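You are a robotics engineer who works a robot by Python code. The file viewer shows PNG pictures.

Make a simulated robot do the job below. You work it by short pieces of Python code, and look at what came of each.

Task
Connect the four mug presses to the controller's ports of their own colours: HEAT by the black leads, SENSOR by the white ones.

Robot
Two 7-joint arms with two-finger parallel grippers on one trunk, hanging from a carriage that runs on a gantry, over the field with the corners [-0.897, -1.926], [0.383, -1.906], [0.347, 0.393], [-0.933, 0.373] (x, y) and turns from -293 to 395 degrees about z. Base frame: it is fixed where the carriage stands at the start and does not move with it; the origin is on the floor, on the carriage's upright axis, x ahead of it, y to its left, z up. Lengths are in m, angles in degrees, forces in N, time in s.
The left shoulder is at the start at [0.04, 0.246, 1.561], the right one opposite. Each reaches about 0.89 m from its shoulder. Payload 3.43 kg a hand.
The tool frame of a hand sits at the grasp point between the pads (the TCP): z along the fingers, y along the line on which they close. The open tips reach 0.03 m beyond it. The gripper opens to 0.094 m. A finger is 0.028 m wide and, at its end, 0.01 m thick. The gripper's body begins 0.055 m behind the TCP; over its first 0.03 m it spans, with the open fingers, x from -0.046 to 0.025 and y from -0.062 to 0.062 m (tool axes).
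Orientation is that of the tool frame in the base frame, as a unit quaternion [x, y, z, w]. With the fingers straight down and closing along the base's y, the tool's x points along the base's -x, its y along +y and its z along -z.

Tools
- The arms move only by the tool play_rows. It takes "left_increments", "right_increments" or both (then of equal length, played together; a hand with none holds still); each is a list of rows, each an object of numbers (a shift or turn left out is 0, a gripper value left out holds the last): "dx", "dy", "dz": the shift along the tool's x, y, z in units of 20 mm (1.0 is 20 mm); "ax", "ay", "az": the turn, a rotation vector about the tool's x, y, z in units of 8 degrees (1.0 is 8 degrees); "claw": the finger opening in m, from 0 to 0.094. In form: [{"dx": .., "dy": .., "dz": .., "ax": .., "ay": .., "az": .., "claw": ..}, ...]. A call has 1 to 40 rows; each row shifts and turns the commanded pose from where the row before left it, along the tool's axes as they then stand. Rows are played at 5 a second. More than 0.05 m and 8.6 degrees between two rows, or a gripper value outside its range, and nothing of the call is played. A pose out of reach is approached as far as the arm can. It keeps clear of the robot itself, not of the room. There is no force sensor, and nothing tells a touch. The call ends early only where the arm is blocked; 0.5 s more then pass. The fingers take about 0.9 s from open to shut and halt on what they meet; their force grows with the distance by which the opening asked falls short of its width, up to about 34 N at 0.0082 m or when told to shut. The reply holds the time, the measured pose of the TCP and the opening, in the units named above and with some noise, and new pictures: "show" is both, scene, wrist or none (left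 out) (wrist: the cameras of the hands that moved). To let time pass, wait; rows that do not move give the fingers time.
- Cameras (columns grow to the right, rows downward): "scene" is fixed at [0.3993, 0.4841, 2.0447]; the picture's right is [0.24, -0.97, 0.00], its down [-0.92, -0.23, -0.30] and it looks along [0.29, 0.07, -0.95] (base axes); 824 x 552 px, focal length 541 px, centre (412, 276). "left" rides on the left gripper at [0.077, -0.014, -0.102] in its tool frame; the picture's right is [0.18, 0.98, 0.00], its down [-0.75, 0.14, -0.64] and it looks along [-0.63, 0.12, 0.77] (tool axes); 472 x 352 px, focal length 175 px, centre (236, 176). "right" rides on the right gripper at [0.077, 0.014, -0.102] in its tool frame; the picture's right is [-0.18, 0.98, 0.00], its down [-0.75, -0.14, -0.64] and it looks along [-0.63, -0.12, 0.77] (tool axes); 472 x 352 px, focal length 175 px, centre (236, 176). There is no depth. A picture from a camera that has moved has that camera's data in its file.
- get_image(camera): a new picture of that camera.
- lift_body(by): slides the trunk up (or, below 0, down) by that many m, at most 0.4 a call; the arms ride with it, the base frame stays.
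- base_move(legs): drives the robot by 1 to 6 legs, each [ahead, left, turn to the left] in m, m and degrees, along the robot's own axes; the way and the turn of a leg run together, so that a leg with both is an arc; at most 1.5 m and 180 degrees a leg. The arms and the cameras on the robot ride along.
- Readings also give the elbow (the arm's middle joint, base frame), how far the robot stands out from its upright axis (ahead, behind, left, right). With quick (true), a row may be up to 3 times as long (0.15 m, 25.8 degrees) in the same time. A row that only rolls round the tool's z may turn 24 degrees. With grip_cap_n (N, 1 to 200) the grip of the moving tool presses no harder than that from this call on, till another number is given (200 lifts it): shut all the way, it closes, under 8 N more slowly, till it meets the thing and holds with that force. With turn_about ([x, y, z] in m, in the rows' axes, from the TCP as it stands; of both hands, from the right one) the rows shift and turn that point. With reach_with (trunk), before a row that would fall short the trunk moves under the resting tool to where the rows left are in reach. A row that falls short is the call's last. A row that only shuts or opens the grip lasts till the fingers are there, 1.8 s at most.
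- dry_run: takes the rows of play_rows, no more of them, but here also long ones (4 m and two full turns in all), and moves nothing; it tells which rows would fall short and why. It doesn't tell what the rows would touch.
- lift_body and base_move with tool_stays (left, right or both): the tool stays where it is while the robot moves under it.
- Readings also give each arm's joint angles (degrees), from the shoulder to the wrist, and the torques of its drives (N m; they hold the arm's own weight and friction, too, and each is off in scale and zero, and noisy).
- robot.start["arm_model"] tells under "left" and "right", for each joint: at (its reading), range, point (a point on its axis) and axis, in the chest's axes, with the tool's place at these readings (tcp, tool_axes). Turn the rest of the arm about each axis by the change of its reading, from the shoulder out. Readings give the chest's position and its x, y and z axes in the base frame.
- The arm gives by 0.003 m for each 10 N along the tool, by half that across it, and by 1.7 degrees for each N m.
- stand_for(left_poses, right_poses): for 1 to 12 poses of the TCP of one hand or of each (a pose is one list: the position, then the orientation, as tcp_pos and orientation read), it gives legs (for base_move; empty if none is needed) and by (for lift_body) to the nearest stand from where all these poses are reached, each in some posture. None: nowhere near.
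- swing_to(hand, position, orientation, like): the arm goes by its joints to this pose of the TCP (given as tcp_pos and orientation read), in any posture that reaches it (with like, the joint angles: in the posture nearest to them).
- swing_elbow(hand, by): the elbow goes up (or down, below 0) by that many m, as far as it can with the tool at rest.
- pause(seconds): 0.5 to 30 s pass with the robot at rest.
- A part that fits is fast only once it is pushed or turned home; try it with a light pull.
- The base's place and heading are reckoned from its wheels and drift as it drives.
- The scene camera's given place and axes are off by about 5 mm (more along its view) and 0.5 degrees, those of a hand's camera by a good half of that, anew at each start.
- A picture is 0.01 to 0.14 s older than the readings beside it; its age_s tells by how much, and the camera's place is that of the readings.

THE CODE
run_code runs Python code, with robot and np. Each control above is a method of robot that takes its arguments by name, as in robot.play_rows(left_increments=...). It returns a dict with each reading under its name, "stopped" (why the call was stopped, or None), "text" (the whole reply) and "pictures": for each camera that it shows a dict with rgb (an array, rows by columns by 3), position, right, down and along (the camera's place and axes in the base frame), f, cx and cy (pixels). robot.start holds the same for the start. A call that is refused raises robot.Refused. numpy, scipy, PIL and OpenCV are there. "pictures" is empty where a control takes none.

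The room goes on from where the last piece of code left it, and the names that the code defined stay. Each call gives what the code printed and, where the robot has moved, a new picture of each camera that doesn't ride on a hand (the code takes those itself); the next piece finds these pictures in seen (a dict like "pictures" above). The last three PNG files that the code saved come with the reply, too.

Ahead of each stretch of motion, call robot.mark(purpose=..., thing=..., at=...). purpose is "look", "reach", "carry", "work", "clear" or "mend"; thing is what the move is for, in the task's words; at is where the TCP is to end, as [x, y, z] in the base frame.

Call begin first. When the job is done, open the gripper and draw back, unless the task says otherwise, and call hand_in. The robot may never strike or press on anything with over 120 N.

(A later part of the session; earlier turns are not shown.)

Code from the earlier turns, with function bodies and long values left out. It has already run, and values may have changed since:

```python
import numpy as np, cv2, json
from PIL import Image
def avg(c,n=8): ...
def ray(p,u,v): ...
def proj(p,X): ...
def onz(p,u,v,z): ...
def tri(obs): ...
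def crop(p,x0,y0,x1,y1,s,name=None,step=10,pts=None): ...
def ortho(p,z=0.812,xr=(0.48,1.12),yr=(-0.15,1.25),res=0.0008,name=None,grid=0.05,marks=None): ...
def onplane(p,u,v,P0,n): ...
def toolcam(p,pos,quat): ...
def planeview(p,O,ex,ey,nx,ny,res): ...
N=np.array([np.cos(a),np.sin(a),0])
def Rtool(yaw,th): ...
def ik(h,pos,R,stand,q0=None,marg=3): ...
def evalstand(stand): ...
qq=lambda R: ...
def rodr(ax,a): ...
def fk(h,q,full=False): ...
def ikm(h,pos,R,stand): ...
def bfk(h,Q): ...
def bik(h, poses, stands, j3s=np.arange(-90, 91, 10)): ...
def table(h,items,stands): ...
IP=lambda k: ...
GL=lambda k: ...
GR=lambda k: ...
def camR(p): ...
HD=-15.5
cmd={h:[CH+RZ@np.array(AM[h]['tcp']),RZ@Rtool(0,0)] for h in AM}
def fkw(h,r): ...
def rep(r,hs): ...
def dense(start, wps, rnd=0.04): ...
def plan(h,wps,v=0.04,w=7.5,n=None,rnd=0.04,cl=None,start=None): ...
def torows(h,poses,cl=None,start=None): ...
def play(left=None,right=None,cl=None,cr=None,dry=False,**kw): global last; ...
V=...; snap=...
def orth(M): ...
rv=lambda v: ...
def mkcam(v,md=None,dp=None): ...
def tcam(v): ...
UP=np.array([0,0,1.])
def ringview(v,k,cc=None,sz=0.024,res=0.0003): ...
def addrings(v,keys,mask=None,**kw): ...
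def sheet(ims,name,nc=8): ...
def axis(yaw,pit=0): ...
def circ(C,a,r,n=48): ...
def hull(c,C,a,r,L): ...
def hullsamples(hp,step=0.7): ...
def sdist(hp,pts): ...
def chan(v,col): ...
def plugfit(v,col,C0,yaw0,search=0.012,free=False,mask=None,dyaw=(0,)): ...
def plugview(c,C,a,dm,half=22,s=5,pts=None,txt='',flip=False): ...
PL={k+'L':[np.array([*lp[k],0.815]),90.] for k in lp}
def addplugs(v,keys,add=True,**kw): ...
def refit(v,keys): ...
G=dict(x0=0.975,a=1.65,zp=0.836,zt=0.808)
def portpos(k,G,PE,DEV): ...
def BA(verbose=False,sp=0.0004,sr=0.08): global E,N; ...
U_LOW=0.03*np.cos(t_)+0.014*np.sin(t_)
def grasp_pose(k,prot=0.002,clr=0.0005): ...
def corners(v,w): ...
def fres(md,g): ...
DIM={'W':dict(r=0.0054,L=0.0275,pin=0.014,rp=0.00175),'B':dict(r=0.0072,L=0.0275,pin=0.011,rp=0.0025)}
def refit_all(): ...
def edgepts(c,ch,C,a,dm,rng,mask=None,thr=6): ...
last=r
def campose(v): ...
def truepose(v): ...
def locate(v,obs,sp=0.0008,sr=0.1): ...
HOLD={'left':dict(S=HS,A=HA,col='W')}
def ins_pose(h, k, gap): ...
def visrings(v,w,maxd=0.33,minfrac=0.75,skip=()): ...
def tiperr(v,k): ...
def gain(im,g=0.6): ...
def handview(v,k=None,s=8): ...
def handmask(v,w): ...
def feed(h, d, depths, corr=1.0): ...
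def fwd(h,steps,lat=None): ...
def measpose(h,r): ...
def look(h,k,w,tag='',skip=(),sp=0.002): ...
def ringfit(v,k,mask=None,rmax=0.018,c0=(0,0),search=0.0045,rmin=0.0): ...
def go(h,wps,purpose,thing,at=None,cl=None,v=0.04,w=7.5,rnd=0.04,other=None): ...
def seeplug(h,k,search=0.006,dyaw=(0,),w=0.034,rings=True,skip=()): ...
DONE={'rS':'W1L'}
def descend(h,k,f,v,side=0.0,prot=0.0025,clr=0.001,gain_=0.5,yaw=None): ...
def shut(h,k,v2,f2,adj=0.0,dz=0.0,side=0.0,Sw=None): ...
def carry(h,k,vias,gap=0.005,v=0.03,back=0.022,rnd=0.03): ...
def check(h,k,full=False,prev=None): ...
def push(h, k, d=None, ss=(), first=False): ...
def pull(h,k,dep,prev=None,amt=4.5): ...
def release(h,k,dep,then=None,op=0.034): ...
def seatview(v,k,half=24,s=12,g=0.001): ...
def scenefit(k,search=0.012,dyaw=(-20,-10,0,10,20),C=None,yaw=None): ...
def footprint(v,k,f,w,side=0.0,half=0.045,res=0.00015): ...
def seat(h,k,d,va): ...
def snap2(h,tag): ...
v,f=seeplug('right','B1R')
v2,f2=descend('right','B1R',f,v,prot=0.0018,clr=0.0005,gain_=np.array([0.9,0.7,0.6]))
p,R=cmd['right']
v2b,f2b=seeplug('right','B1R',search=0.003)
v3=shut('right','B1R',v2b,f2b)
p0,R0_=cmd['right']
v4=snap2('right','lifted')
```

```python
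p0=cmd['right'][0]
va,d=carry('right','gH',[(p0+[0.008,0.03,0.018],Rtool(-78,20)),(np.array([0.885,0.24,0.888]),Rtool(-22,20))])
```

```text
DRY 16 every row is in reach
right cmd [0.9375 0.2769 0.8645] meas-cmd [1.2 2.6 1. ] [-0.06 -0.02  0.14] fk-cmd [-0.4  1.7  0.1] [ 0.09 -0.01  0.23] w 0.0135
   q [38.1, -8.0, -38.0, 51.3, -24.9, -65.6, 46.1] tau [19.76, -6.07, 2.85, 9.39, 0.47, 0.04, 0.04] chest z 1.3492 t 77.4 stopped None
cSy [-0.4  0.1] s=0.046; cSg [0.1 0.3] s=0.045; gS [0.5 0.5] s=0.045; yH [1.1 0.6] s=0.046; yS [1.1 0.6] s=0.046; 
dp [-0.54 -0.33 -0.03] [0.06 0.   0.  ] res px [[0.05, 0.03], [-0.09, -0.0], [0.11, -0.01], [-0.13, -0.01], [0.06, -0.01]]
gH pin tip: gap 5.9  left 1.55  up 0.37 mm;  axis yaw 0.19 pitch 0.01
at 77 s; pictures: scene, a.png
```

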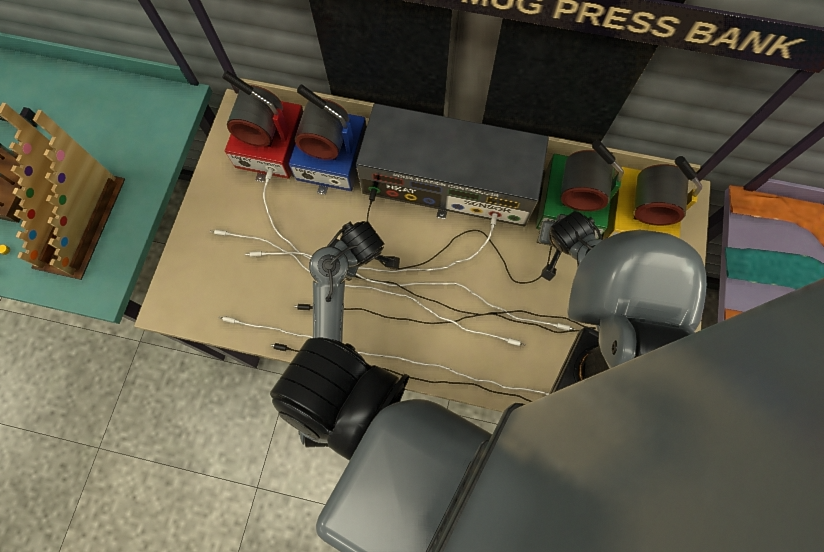

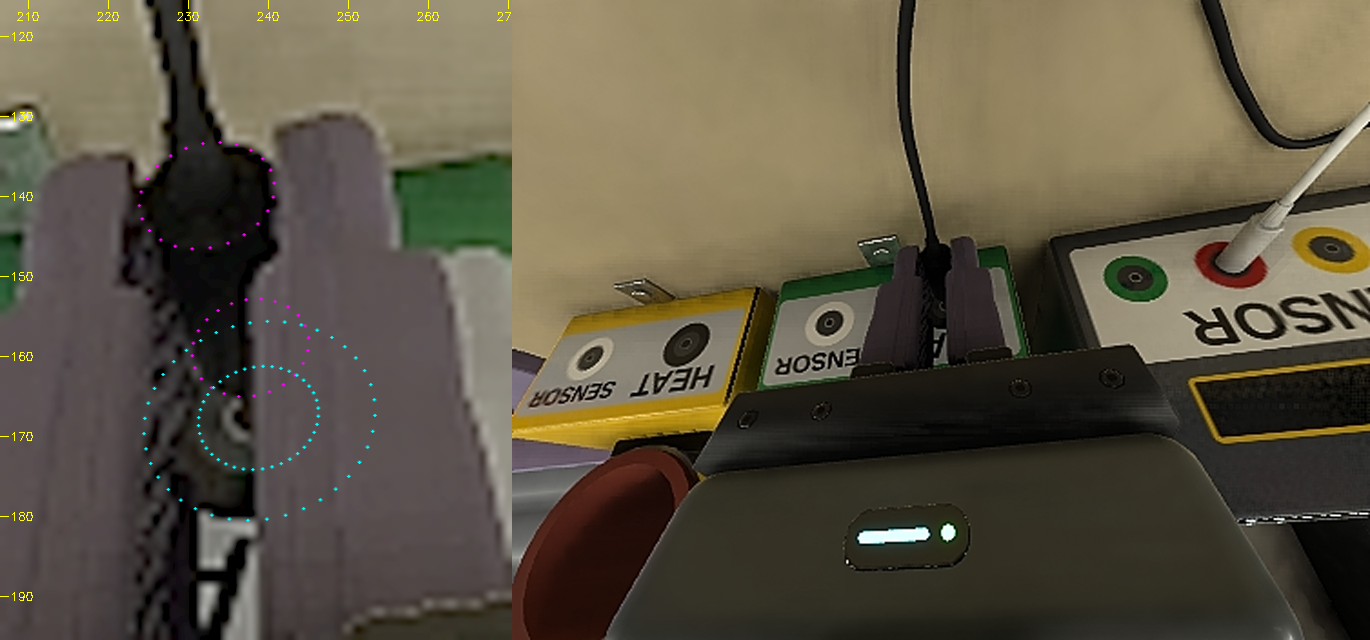

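```python
vc,d=seat('right','gH',d,va)
```

```text
right cmd [0.9484 0.2755 0.8644] meas-cmd [-0.1  2.3 -0.2] [0.07 0.34 0.05] fk-cmd [-1.6  1.6  0.4] [0.11 0.2  0.19] w 0.0135
   q [40.2, -9.2, -37.6, 47.1, -24.3, -64.0, 45.1] tau [21.31, -6.77, 3.1, 8.14, 1.04, 0.66, -0.03] chest z 1.3501 t 78.4 stopped None
cSg [-0.4  1.1] s=0.041; gS [0.8 0.7] s=0.068; yH [1.8 0.6] s=0.053; yS [1.8 0.5] s=0.047; 
dp [-1.05 -0.29 -0.12] [-0.07  0.    0.03] res px [[-0.02, -0.05], [0.11, 0.0], [-0.17, 0.02], [0.07, 0.03]]
gH pin tip: gap -3.1  left -0.15  up -0.15 mm;  axis yaw 0.15 pitch -0.27
right cmd [0.9629 0.2757 0.8665] meas-cmd [-9.3  0.9 -1.5] [-0.09  1.38  0.25] fk-cmd [-5.9  1.3  0.9] [-0.12  1.21  0.18] w 0.0135
   q [43.2, -11.2, -36.6, 41.4, -23.9, -63.0, 43.8] tau [26.98, -4.95, 4.02, 9.71, 2.82, 2.92, -0.12] chest z 1.3504 t 79.5 stopped None
cSg [-1.3 -0. ] s=0.044; gS [-1.3 -0.3] s=0.060; yH [-1.1 -0.2] s=0.063; yS [-1.5 -0.4] s=0.044; 
dp [-0.04  1.23  0.16] [-0.03 -0.    0.02] res px [[-0.01, -0.03], [0.07, 0.04], [-0.1, -0.03], [0.05, 0.03]]
gH pin tip: gap -8.9  left -0.16  up -0.16 mm;  axis yaw 0.24 pitch -1.30
at 79 s; pictures: scene, a.png
```

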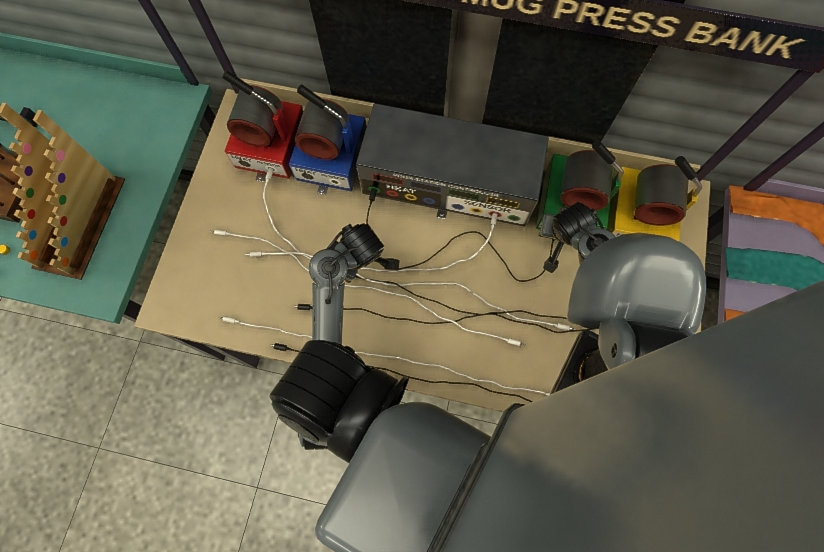

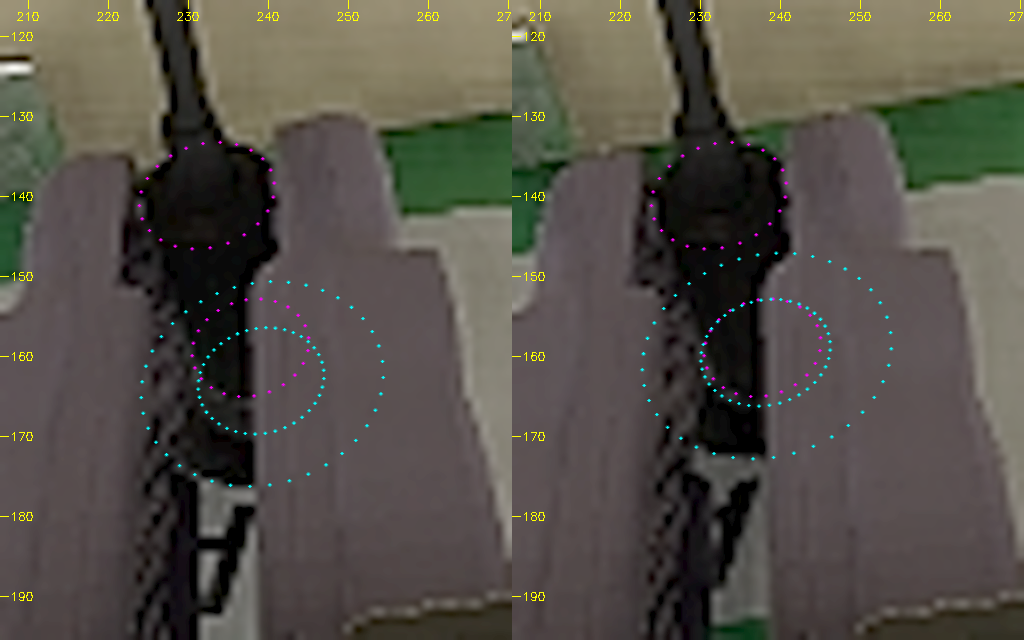

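```python
dep=d@N*1e3
ve,d=pull('right','gH',dep,prev=vc)
for k in ['W3R','B2R','B3R','W4R']:
    g=grasp_pose(k); print(k); play(right=plan('right',[(np.array([0.88,0.25,0.90]),Rtool(-20,20)),(g[0]+[0,0.008,0.04],g[1]),g]),dry=True)
S1=avg('scene',6); S1['h']='scene'
ortho(mkcam(S1),z=0.803,name='b.png')
st=[(0.3405,0.387,HD,z) for z in (1.24,1.27,1.30,1.33,1.36)]
table('left',[(k,grasp_pose(k)) for k in ['B3R','B3L','B4R','B4L','W3R','W4R','W4L','B2L']]+[(k,ins_pose('left',k,0)) for k in ['rH','gS','cHb']],st)
```

```text
right cmd [0.9479 0.2755 0.8633] meas-cmd [5.2 1.9 0.9] [ 0.18 -0.35  0.07] fk-cmd [1.5 0.7 0.7] [ 0.06 -0.2   0.05] w 0.0135
   q [40.5, -9.3, -37.9, 46.3, -23.5, -63.2, 44.7] tau [17.97, -6.79, 1.56, 7.91, -0.15, -0.55, 0.02] chest z 1.3506 t 80.4 stopped None
cSg [-0.7  0.2] s=0.042; gS [-0.2  0. ] s=0.074; yH [0.3 0. ] s=0.061; yS [ 0.1 -0.1] s=0.052; 
dp [-0.49  0.37  0.25] [-0.02 -0.    0.03] res px [[-0.0, -0.03], [0.06, 0.02], [-0.13, -0.01], [0.08, 0.02]]
gH pin tip: gap -8.7  left -0.20  up 0.08 mm;  axis yaw 0.09 pitch 0.28
depth before 8.9 under pull 8.7
W3R
DRY 15 every row is in reach
B2R
DRY 14 every row is in reach
B3R
DRY 12 every row is in reach
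W4R
DRY 15 every row is in reach
left  B3R    12   11   10    8    6
left  B3L     6   11   14   19   23
left  B4R     9   10   11   12   12
left  B4L     3    8   12   17   22
left  W3R    20   23   26   29   32
left  W4R     9   13   19   25   31
left  W4L    18   19   17   16   15
left  B2L     6    9   11   11   16
left  rH     28   26   23   18    8
left  gS     15   17   16   15   13
left  cHb    18   23   26   31   35
at 80 s; pictures: scene, a.png, b.png
```

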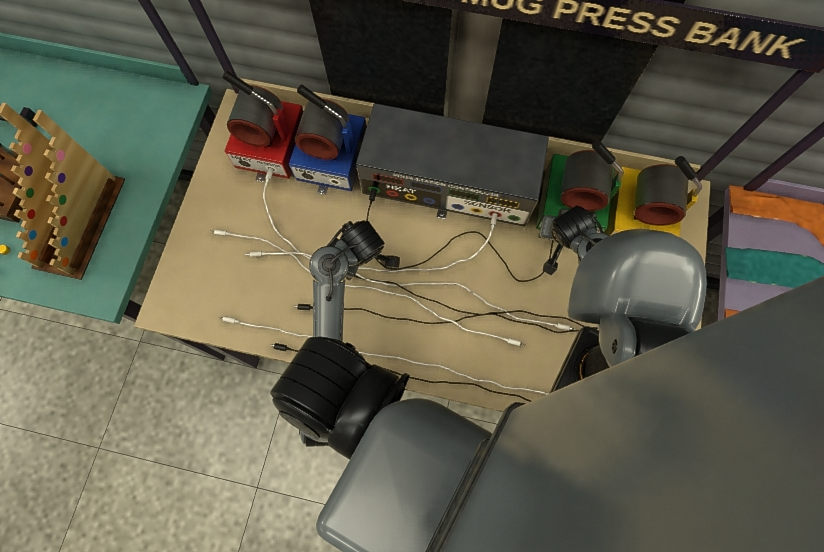

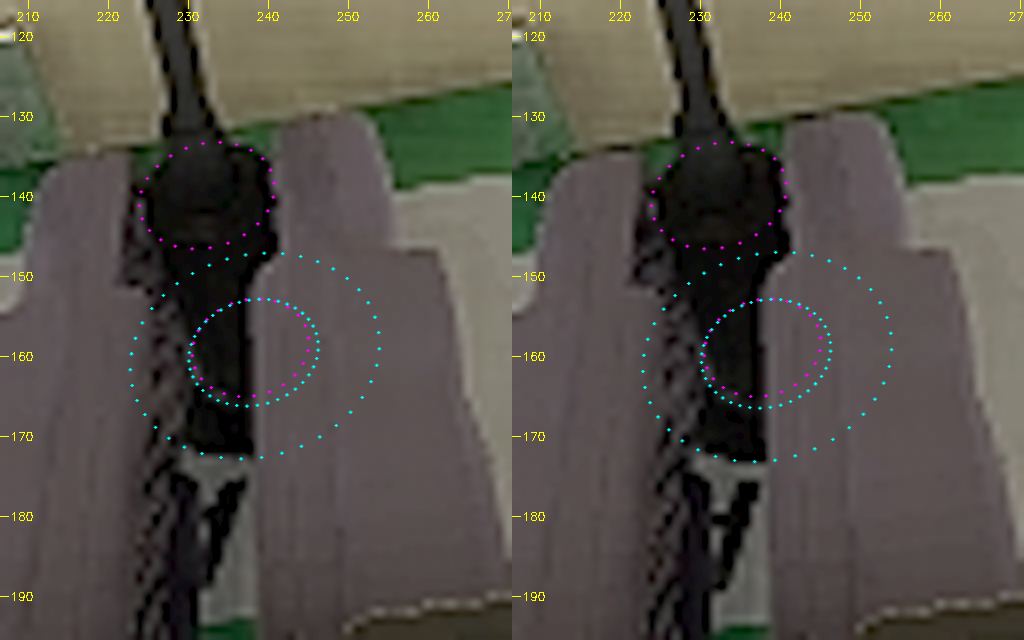

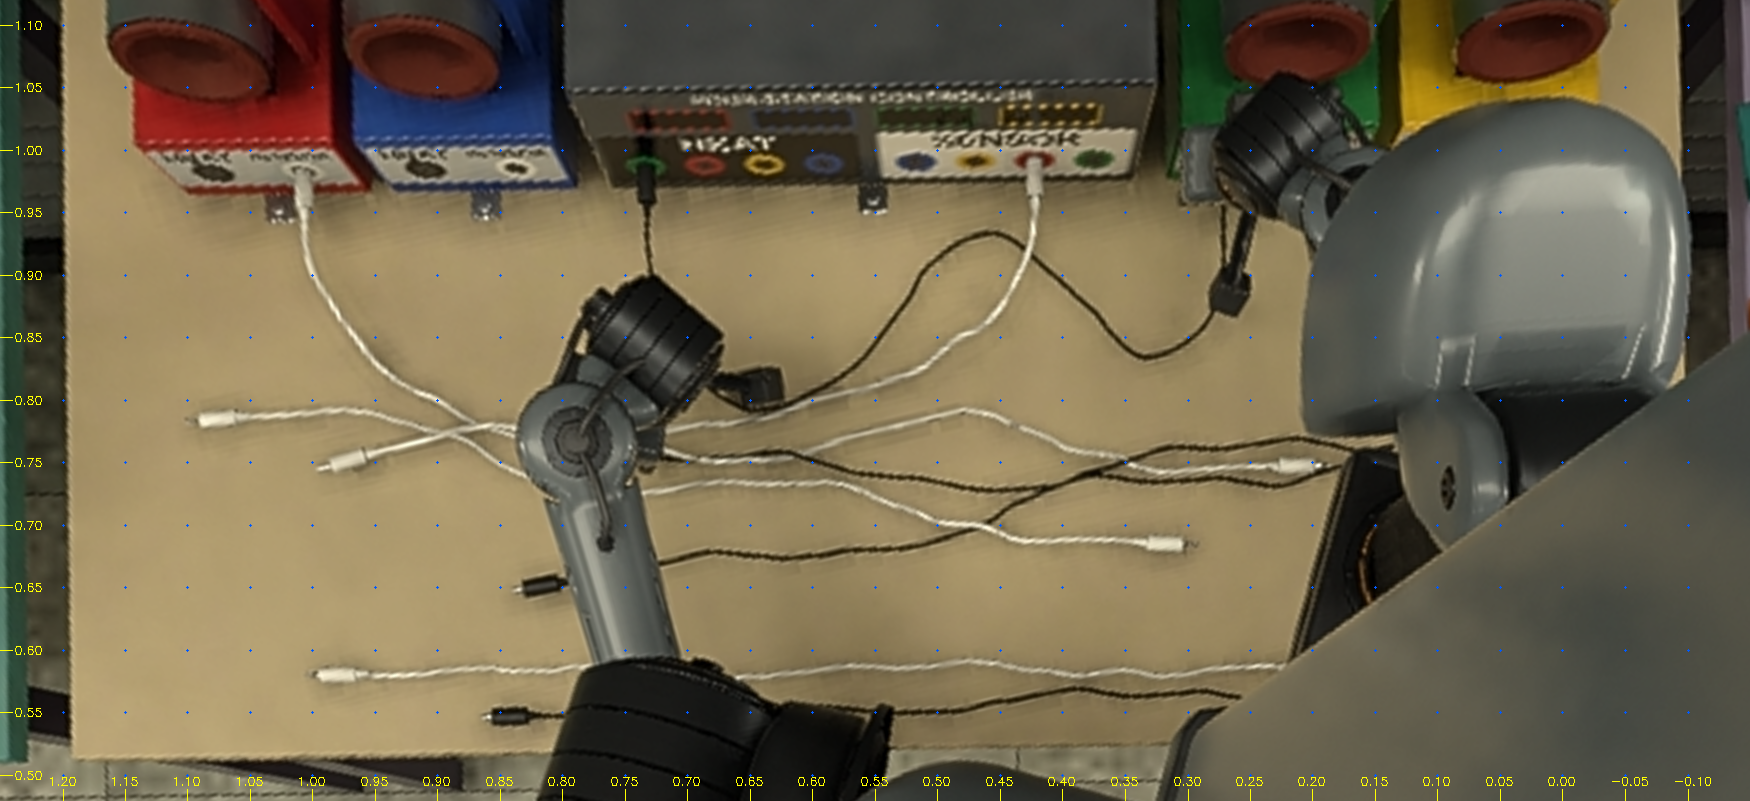

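```python
vf=release('right','gH',dep)
park=(np.array([0.69,-0.14,0.985]),Rtool(-40,15))
gL=grasp_pose('W3L'); hL=(gL[0]-axis(PL['W3L'][1])*0.008+UP*0.04,gL[1])
pr=plan('right',[(np.array([0.86,0.18,0.94]),Rtool(-8,20)),park]); pl=plan('left',[hL],n=len(pr))
r=play(pl,pr,dry=True)
if 'every row is in reach' in r['text']:
    robot.mark(purpose='reach',thing='white lead',at=np.round(gL[0],4).tolist())
    play(pl,pr)
    v,f=seeplug('left','W3L',search=0.008,dyaw=(-5,0,5)); footprint(v,'W3L',f,0.034)
```

```text
right cmd [0.9224 0.2751 0.8942] meas-cmd [2.1 1.2 0.9] [0.07 0.21 0.05] fk-cmd [ 0.5  1.4 -0.5] [0.01 0.13 0.07] w 0.0336
   q [34.6, -6.7, -34.9, 61.3, -28.3, -72.8, 47.3] tau [19.06, -7.15, 2.57, 8.95, 0.48, 0.26, -0.07] chest z 1.3501 t 82.1 stopped None
dp [-0.57  0.05 -0.23] [-0.02  0.    0.04] res px [[0.03, -0.01], [-0.03, -0.05], [-0.05, 0.01], [0.05, 0.03]]
DRY 14 every row is in reach
left cmd [0.7569 0.9471 0.8733] meas-cmd [2.7 1.1 0.9] [-0.21 -0.1  -0.05] fk-cmd [-0.8  0.8  0.6] [-0.25  0.02 -0.12] w 0.0339
   q [-5.3, 16.5, 51.8, 91.3, -43.2, -96.4, 114.0] tau [5.29, 11.78, 3.17, 8.7, 0.26, -0.15, -0.12] chest z 1.3505 t 85.4 stopped None
right cmd [ 0.69  -0.14   0.985] meas-cmd [1.6 1.6 0.4] [-0.12 -0.11  0.24] fk-cmd [-0.2  0.9  0.3] [-0.06 -0.1   0.39] w 0.0336
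   q [14.9, -4.6, 34.3, 107.7, -37.5, -105.6, 25.1] tau [12.33, 4.73, -1.85, 8.23, 0.12, 0.22, 0.04] chest z 1.3505 t 85.4 stopped None
W3L was [0.7512 0.9656 0.8052] 107.3 now [0.7508 0.9688 0.8052] 107.6 rms 0.14 n 55
true-cmd [-0.3  0.6  0.7] tip clearance 41.2
at 85 s; pictures: scene, c.png, a.png, b.png
```

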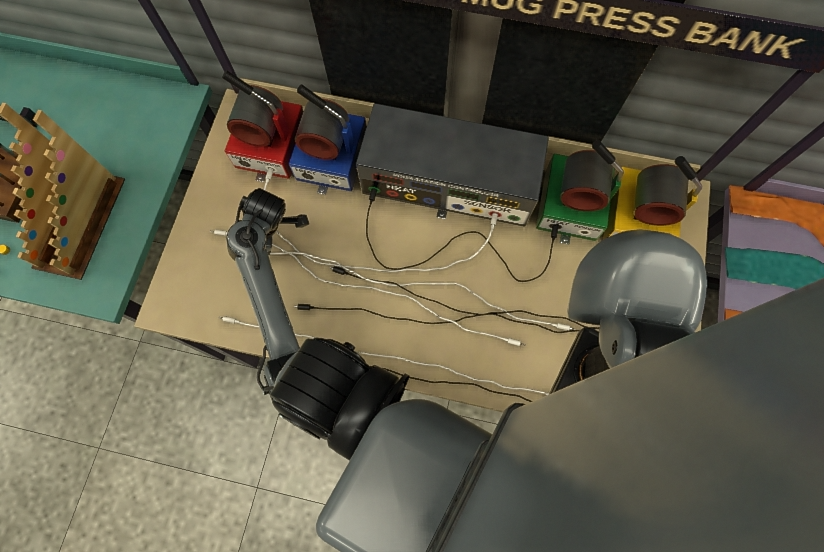

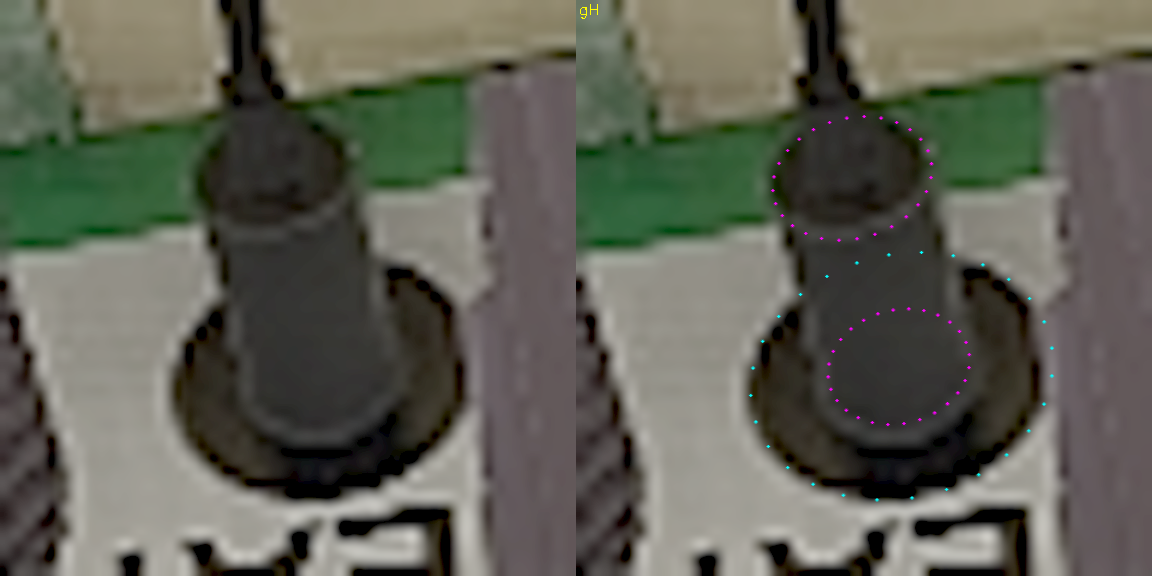

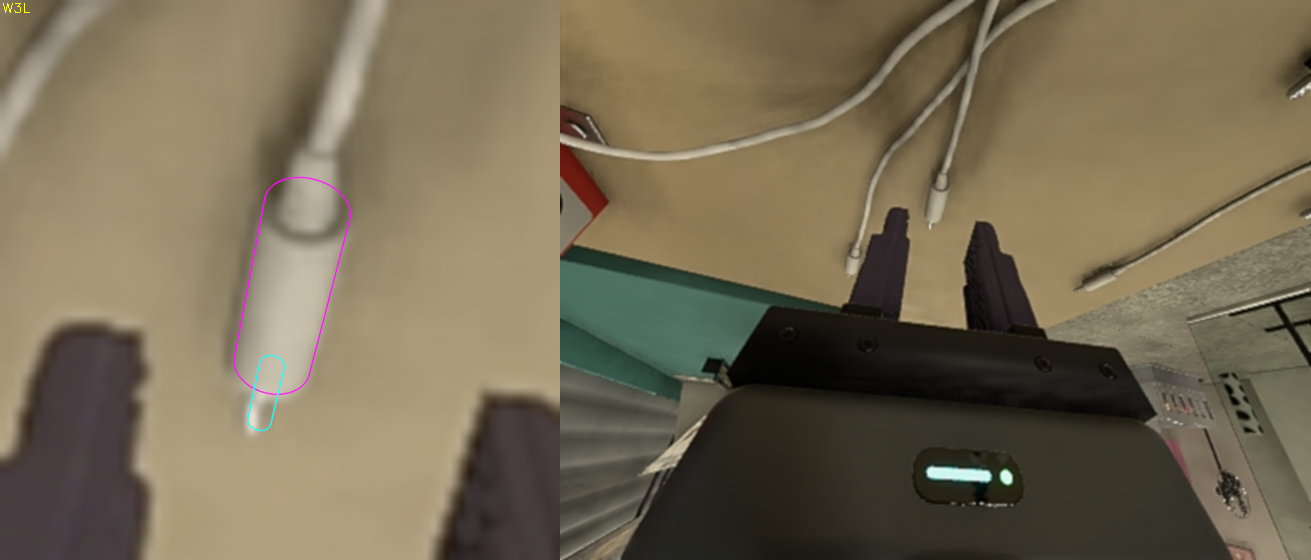

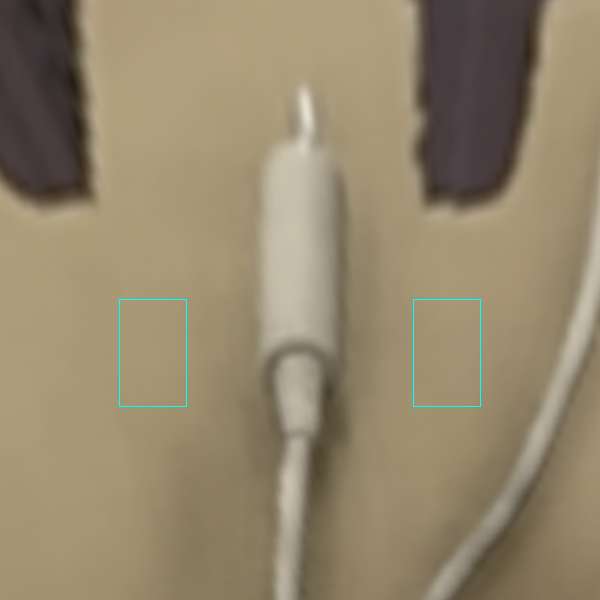

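```python
GN=np.array([0.8,0.7,0.6])
v2,f2=descend('left','W3L',f,v,prot=0.002,clr=0.0004,gain_=GN)
```

```text
left cmd [0.7545 0.9575 0.8328] meas-cmd [2.  1.3 1.9] [-0.25  0.16 -0.02] fk-cmd [ 0.2 -0.1  0.8] [-0.27  0.04 -0.01] w 0.0339
   q [-8.7, 20.4, 46.5, 84.2, -39.3, -88.4, 116.7] tau [4.7, 12.65, 4.36, 8.19, 0.22, -0.07, -0.21] chest z 1.3505 t 86.6 stopped None
W3L was [0.7508 0.9688 0.8052] 107.6 now [0.7512 0.9692 0.8052] 108.1 rms 0.27 n 59
true-cmd [ 0.2 -0.   1.1] tip clearance 1.0
protrusion 2.8 side -0.2
at 87 s; pictures: scene, a.png
```

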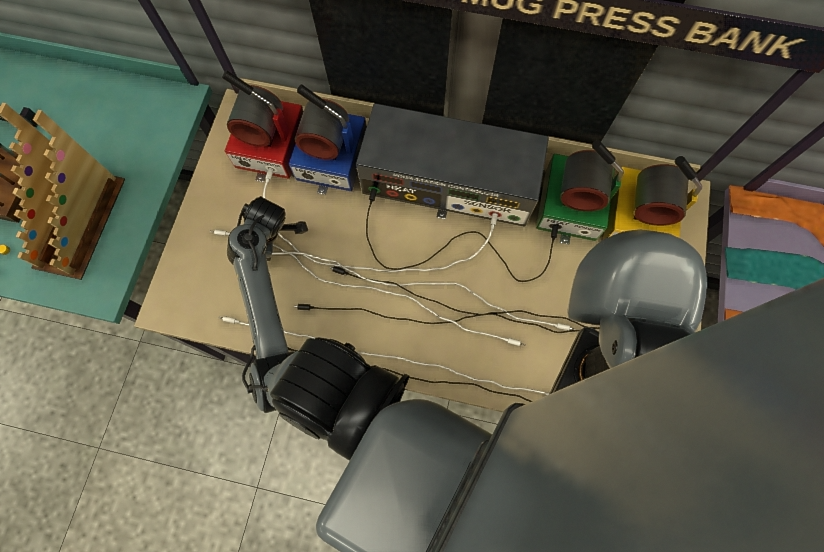

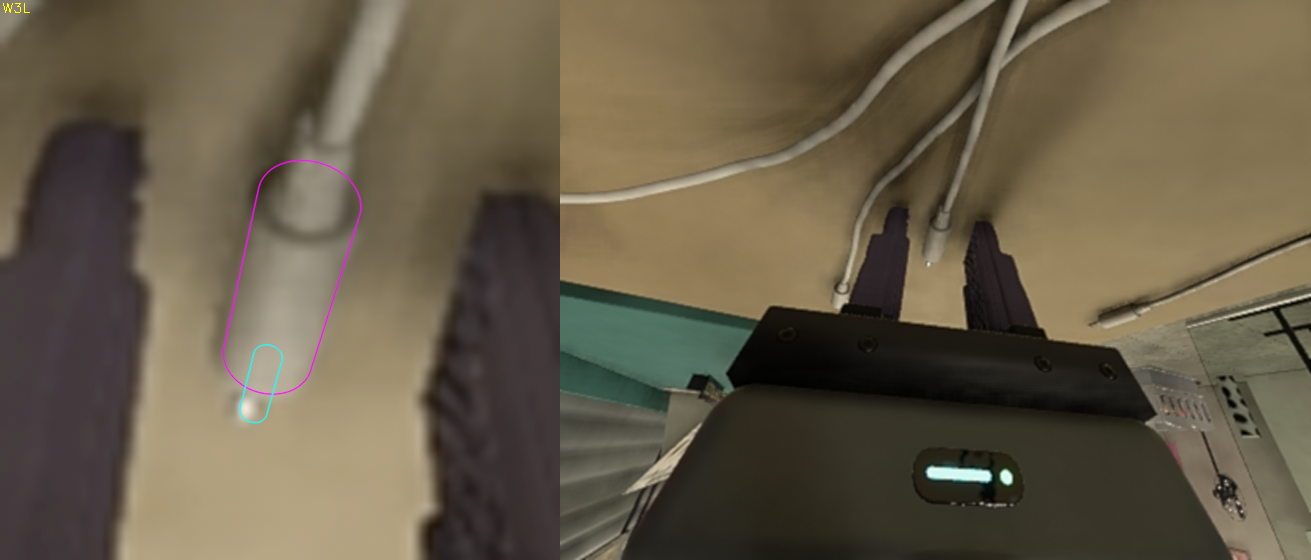

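```python
v3=shut('left','W3L',v2,f2,adj=0.0008,dz=-0.0008)
Image.open('a.png').save('b.png')
p0=cmd['left'][0]
if 0.009<last['left_grip_width']<0.012:
    va,d=carry('left','cSy',[(p0+[0.004,-0.015,0.06],Rtool(104,20)),(np.array([0.81,0.76,0.965]),Rtool(60,20)),(np.array([0.875,0.53,0.93]),Rtool(10,20))],rnd=0.06)
```

```text
left cmd [0.7543 0.9583 0.832 ] meas-cmd [0.7 1.1 1.8] [-0.05  0.01  0.04] fk-cmd [-1.4 -0.3  0.4] [-0.13  0.    0.05] w 0.0108
   q [-9.1, 20.4, 46.4, 84.3, -39.1, -88.1, 116.8] tau [5.4, 12.18, 3.86, 6.98, 0.31, 0.26, -0.12] chest z 1.3505 t 87.8 stopped None
shoulder in tool [-0.0143  0.      0.0345] lean 19.91 protrusion 1.8 clearance -0.0
DRY 23 every row is in reach
left cmd [0.9324 0.4695 0.8662] meas-cmd [-1.5 -0.5  1.2] [-0.25 -0.12 -0.12] fk-cmd [-2.7 -1.6  1.3] [-0.29 -0.14 -0.06] w 0.0109
   q [18.3, 18.4, -16.6, 85.3, -52.6, -74.5, 84.4] tau [16.88, 2.82, 4.48, 7.73, 0.45, 0.2, -0.19] chest z 1.3501 t 92.9 stopped None
cHr [-1.   0.1] s=0.138; cHy [-0.7  0.3] s=0.022; cHb [-0.4  0.3] s=0.069; cSg [-0.3  0.3] s=0.018; 
dp [-0.18  0.33 -0.19] [0.01 0.   0.02] res px [[0.08, 0.02], [-0.09, -0.03], [0.02, 0.0]]
cSy pin tip: gap 7.9  left -1.38  up 1.17 mm;  axis yaw -0.07 pitch 0.13
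at 93 s; pictures: scene, b.png, a.png
```

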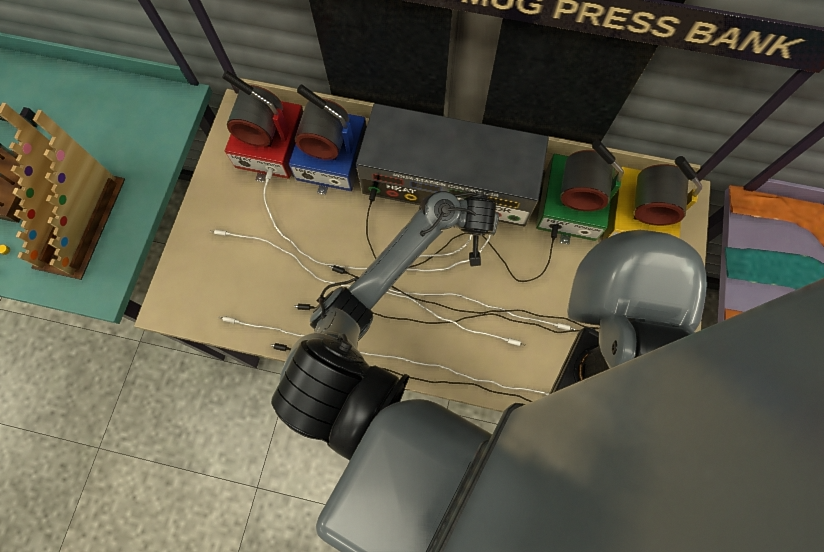

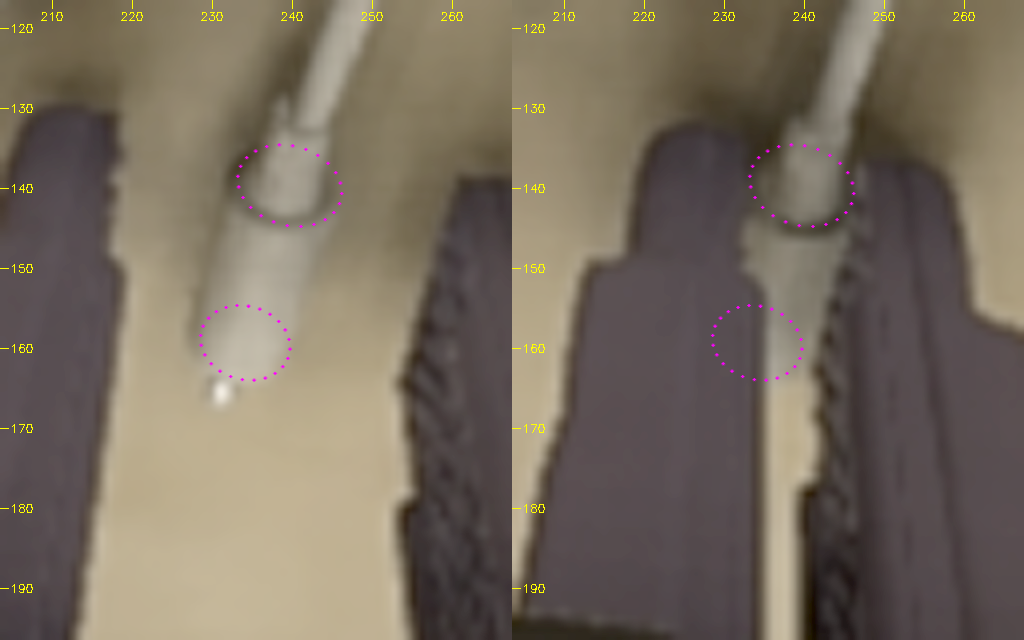

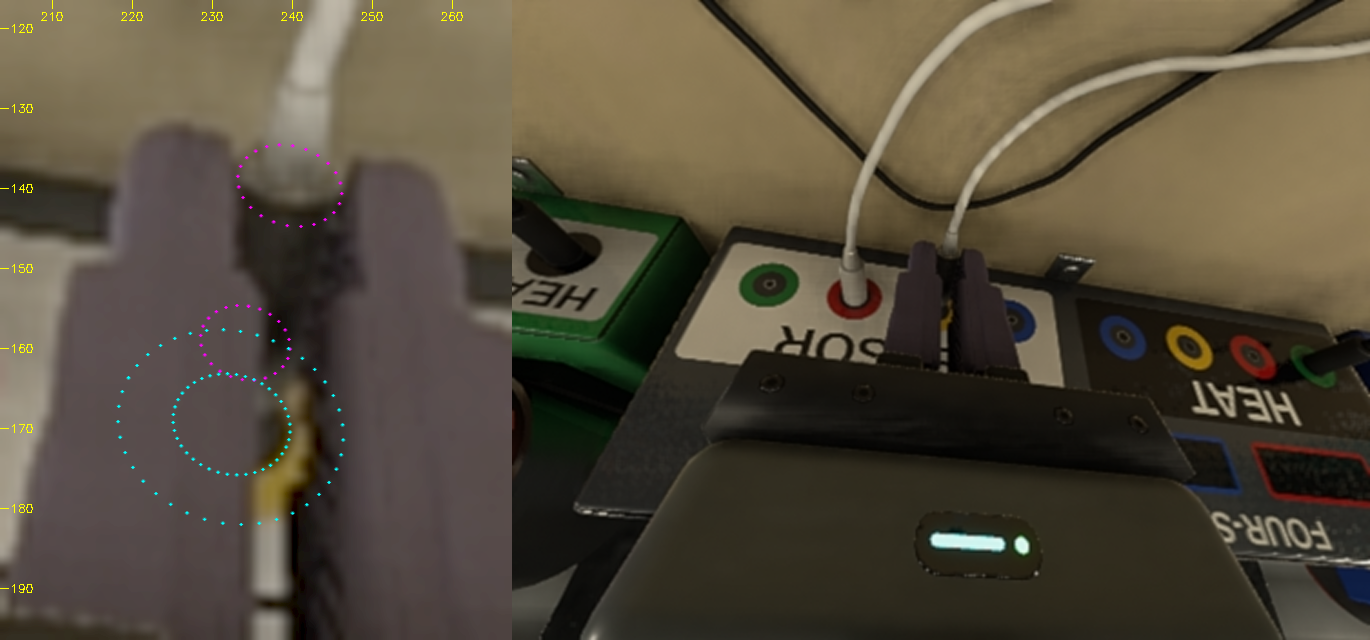

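```python
def inhand_img(v,S,A,col,s=14,g=0.5,over=True):
    c=tcam(v); dm=DIM[col]; x0,y0=(220,116) if v['h']=='left' else (214,114)
    o=np.ascontiguousarray(gain(crop(v,x0,y0,x0+36,y0+62,s,step=5),g)); T=lambda p:(((p-[x0,y0]+.5)*s-.5)*16).round().astype(np.int32)
    if over:
        for C,r in ((S,dm['r']),(S-A*dm['L'],dm['r']),(S-A*(dm['L']+0.012),0.0028),(S+A*dm['pin'],dm['rp'])):
            for q in T(proj(c,circ(C,A,r,20))): cv2.circle(o,tuple(int(z) for z in q),16,(255,0,255),-1,cv2.LINE_AA,4)
    return o
def pivot(H,ang,df=0.0,du=0.0,at=0.021):
    # turn the plug nose-up by ang about a point 'at' behind its shoulder, then shift it
    A=H['A']; U=np.array([-A[2],0,A[0]]); P=H['S']-A*at; a=np.radians(ang); A2=A*np.cos(a)+U*np.sin(a)
    return P+A2*at+A*df+U*du,A2
H=HOLD['left']; print('up in tool',np.array([-H['A'][2],0,H['A'][0]]))
va2=snap('left',30,'cSy pre'); V.pop()
Image.fromarray(np.hstack([inhand_img(v3,H['S'],H['A'],'W'),inhand_img(va2,H['S'],H['A'],'W',over=False),inhand_img(va2,*pivot(H,12,0,-0.0015),'W')])).save('a.png')
```

```text
up in tool [-0.3406  0.     -0.9402]
at 93 s; pictures: a.png
```

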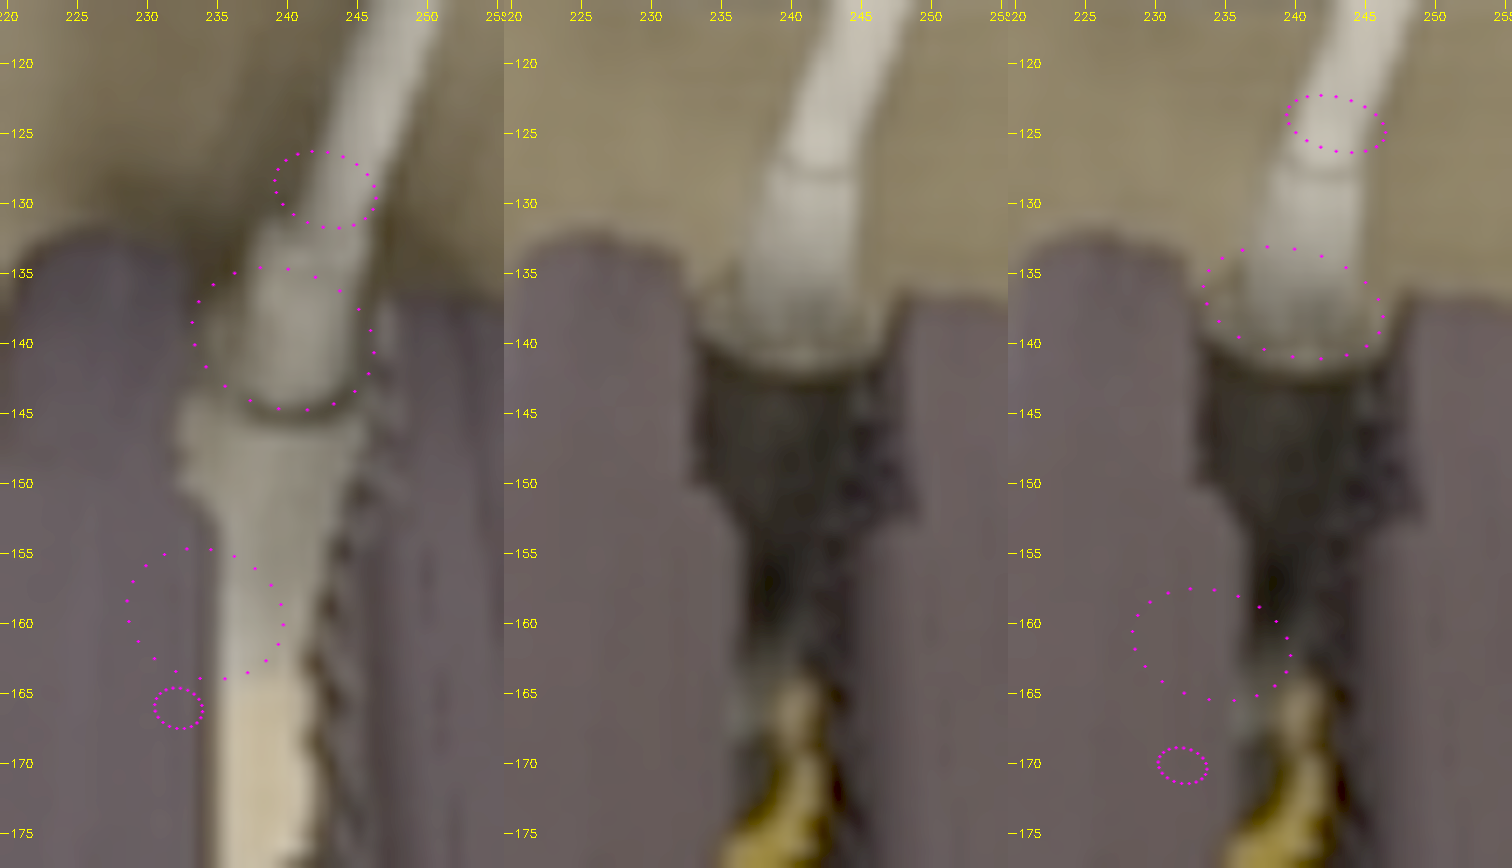

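```python
S1=avg('scene',6); S1['h']='scene'
a=ortho(mkcam(S1),z=0.802,xr=(0.68,1.0),yr=(0.30,0.80),res=0.0005,grid=0.02)
b=ortho(mkcam(va),z=0.802,xr=(0.82,1.0),yr=(0.30,0.80),res=0.0005,grid=0.02)
Image.fromarray(np.vstack([b,a])).save('a.png')
```

```text
at 93 s; pictures: a.png
```

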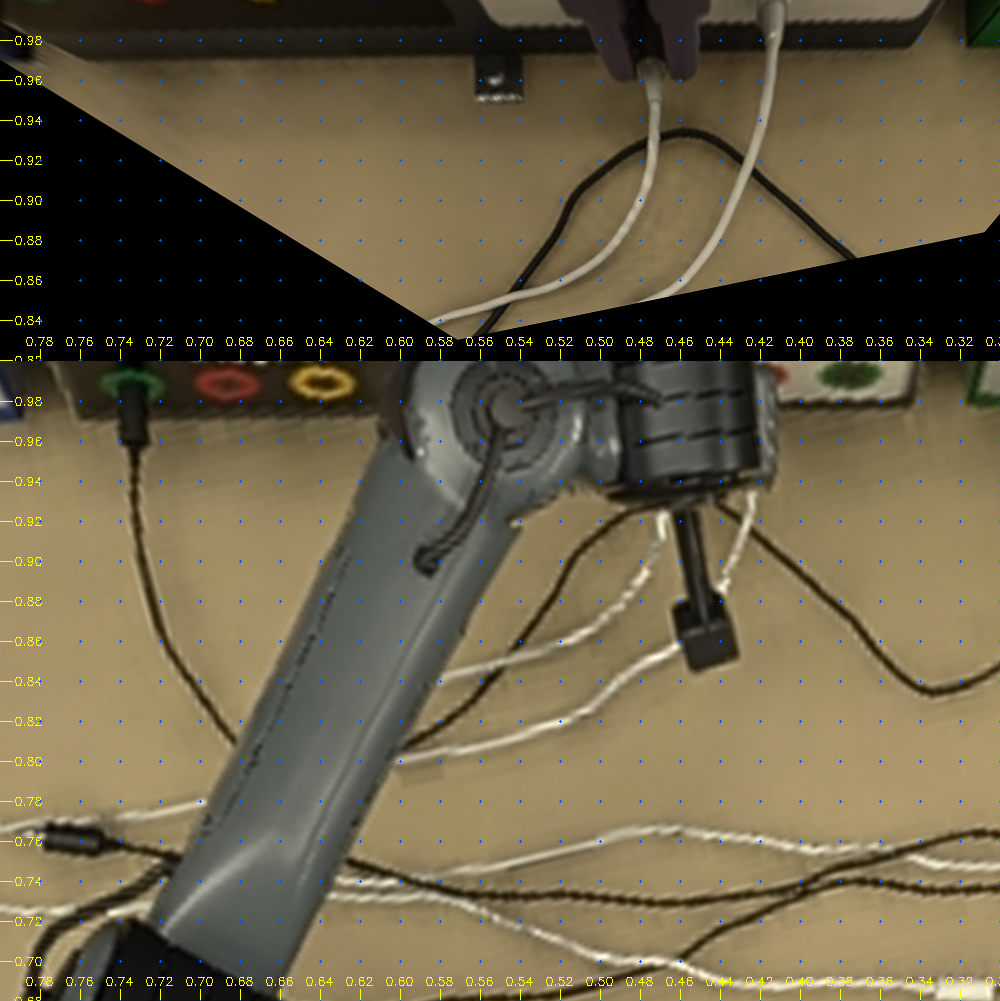

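```python
R=cmd['left'][1]; tgt=np.array([0.890,0.477,G['zt']+U_LOW-0.0012])
robot.mark(purpose='mend',thing='white lead',at=np.round(tgt,4).tolist())
play(left=[(np.array([0.922,0.471,0.864]),R),(np.array([0.903,0.475,0.853]),R),(np.array([0.892,0.477,0.841]),R),(tgt+UP*0.003,R),(tgt,R),(tgt,R)])
vm=snap2('left','level')
ks,m=visrings(vm,0.011,minfrac=0.7,skip=tuple(DONE)); obs=[(k,o[0],0.2) for k in ks for o in [ringfit(vm,k,m)] if o is not None and o[2]<0.1]
locate(vm,obs,sp=0.0008,sr=0.08); vm['obs']=obs; print('clearance',(truepose(vm)[0][2]-U_LOW-G['zt'])*1e3)
Image.fromarray(np.hstack([inhand_img(v3,H['S'],H['A'],'W'),inhand_img(vm,H['S'],H['A'],'W'),cv2.resize(vm['rgb'][:,100:372],(671,868),interpolation=cv2.INTER_CUBIC)])).save('a.png')
```

```text
left cmd [0.89   0.477  0.8316] meas-cmd [1.9 0.5 4.7] [-0.27 -0.12 -0.01] fk-cmd [-1.3 -1.5  4.8] [-0.33 -0.1  -0.01] w 0.0109
   q [12.3, 22.7, -21.7, 90.2, -46.4, -71.4, 85.4] tau [10.23, 3.12, 3.38, 4.85, 0.19, 0.25, -0.15] chest z 1.3502 t 94.4 stopped None
dp [0.05 0.07 0.35] [ 0.01 -0.01 -0.  ] res px [[0.0, 0.03]]
clearance 3.9169940760823696
at 94 s; pictures: scene, a.png
```

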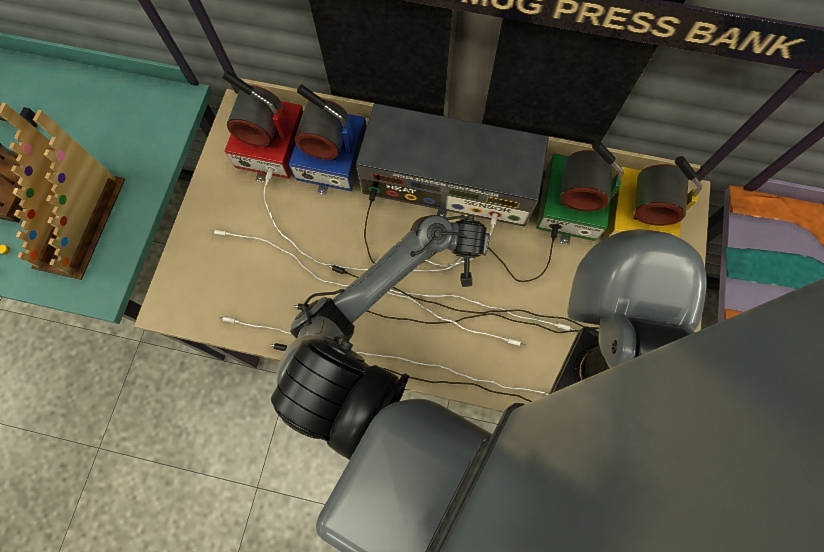

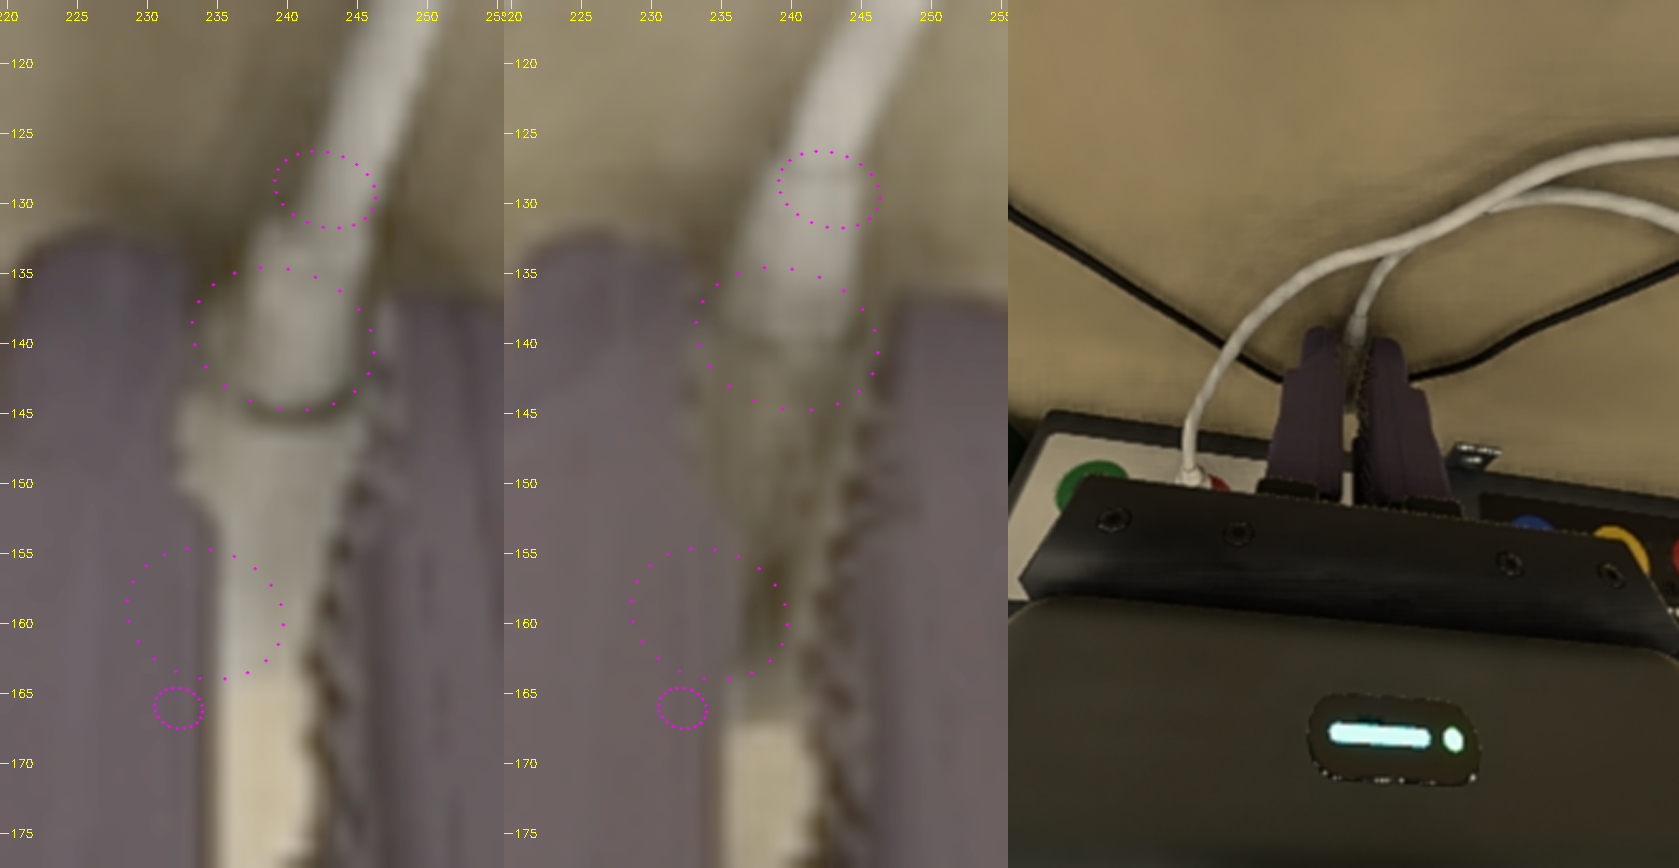

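```python
p,R=cmd['left']
play(left=[(p,R)],cl=0.02)
pt,Rt=truepose(vm)
PL['W3L']=[np.array([pt[0]+0.012,pt[1],0.805]),1.0]
v2,f2=seeplug('left','W3L',search=0.005,w=0.02,dyaw=(-8,0,8))
Image.fromarray(np.hstack([inhand_img(v2,H['S'],H['A'],'W'),inhand_img(v2,H['S'],H['A'],'W',over=False,g=0.8)])).save('b.png')
```

```text
left cmd [0.89   0.477  0.8316] meas-cmd [-0.7 -1.8  2.2] [ 0.18 -0.01  0.07] fk-cmd [-2.2 -1.4  1.2] [ 0.17 -0.04  0.04] w 0.0198
   q [12.5, 23.0, -22.7, 89.8, -45.5, -71.4, 85.3] tau [13.79, 3.55, 4.96, 7.52, 0.47, 0.1, -0.18] chest z 1.35 t 95.2 stopped None
W3L was [0.9012 0.4758 0.805 ] 1.0 now [0.9053 0.475  0.8052] -3.6 rms 0.31 n 13
true-cmd [-2.2 -1.7  1.5] tip clearance 0.3
at 95 s; pictures: scene, a.png, b.png
```

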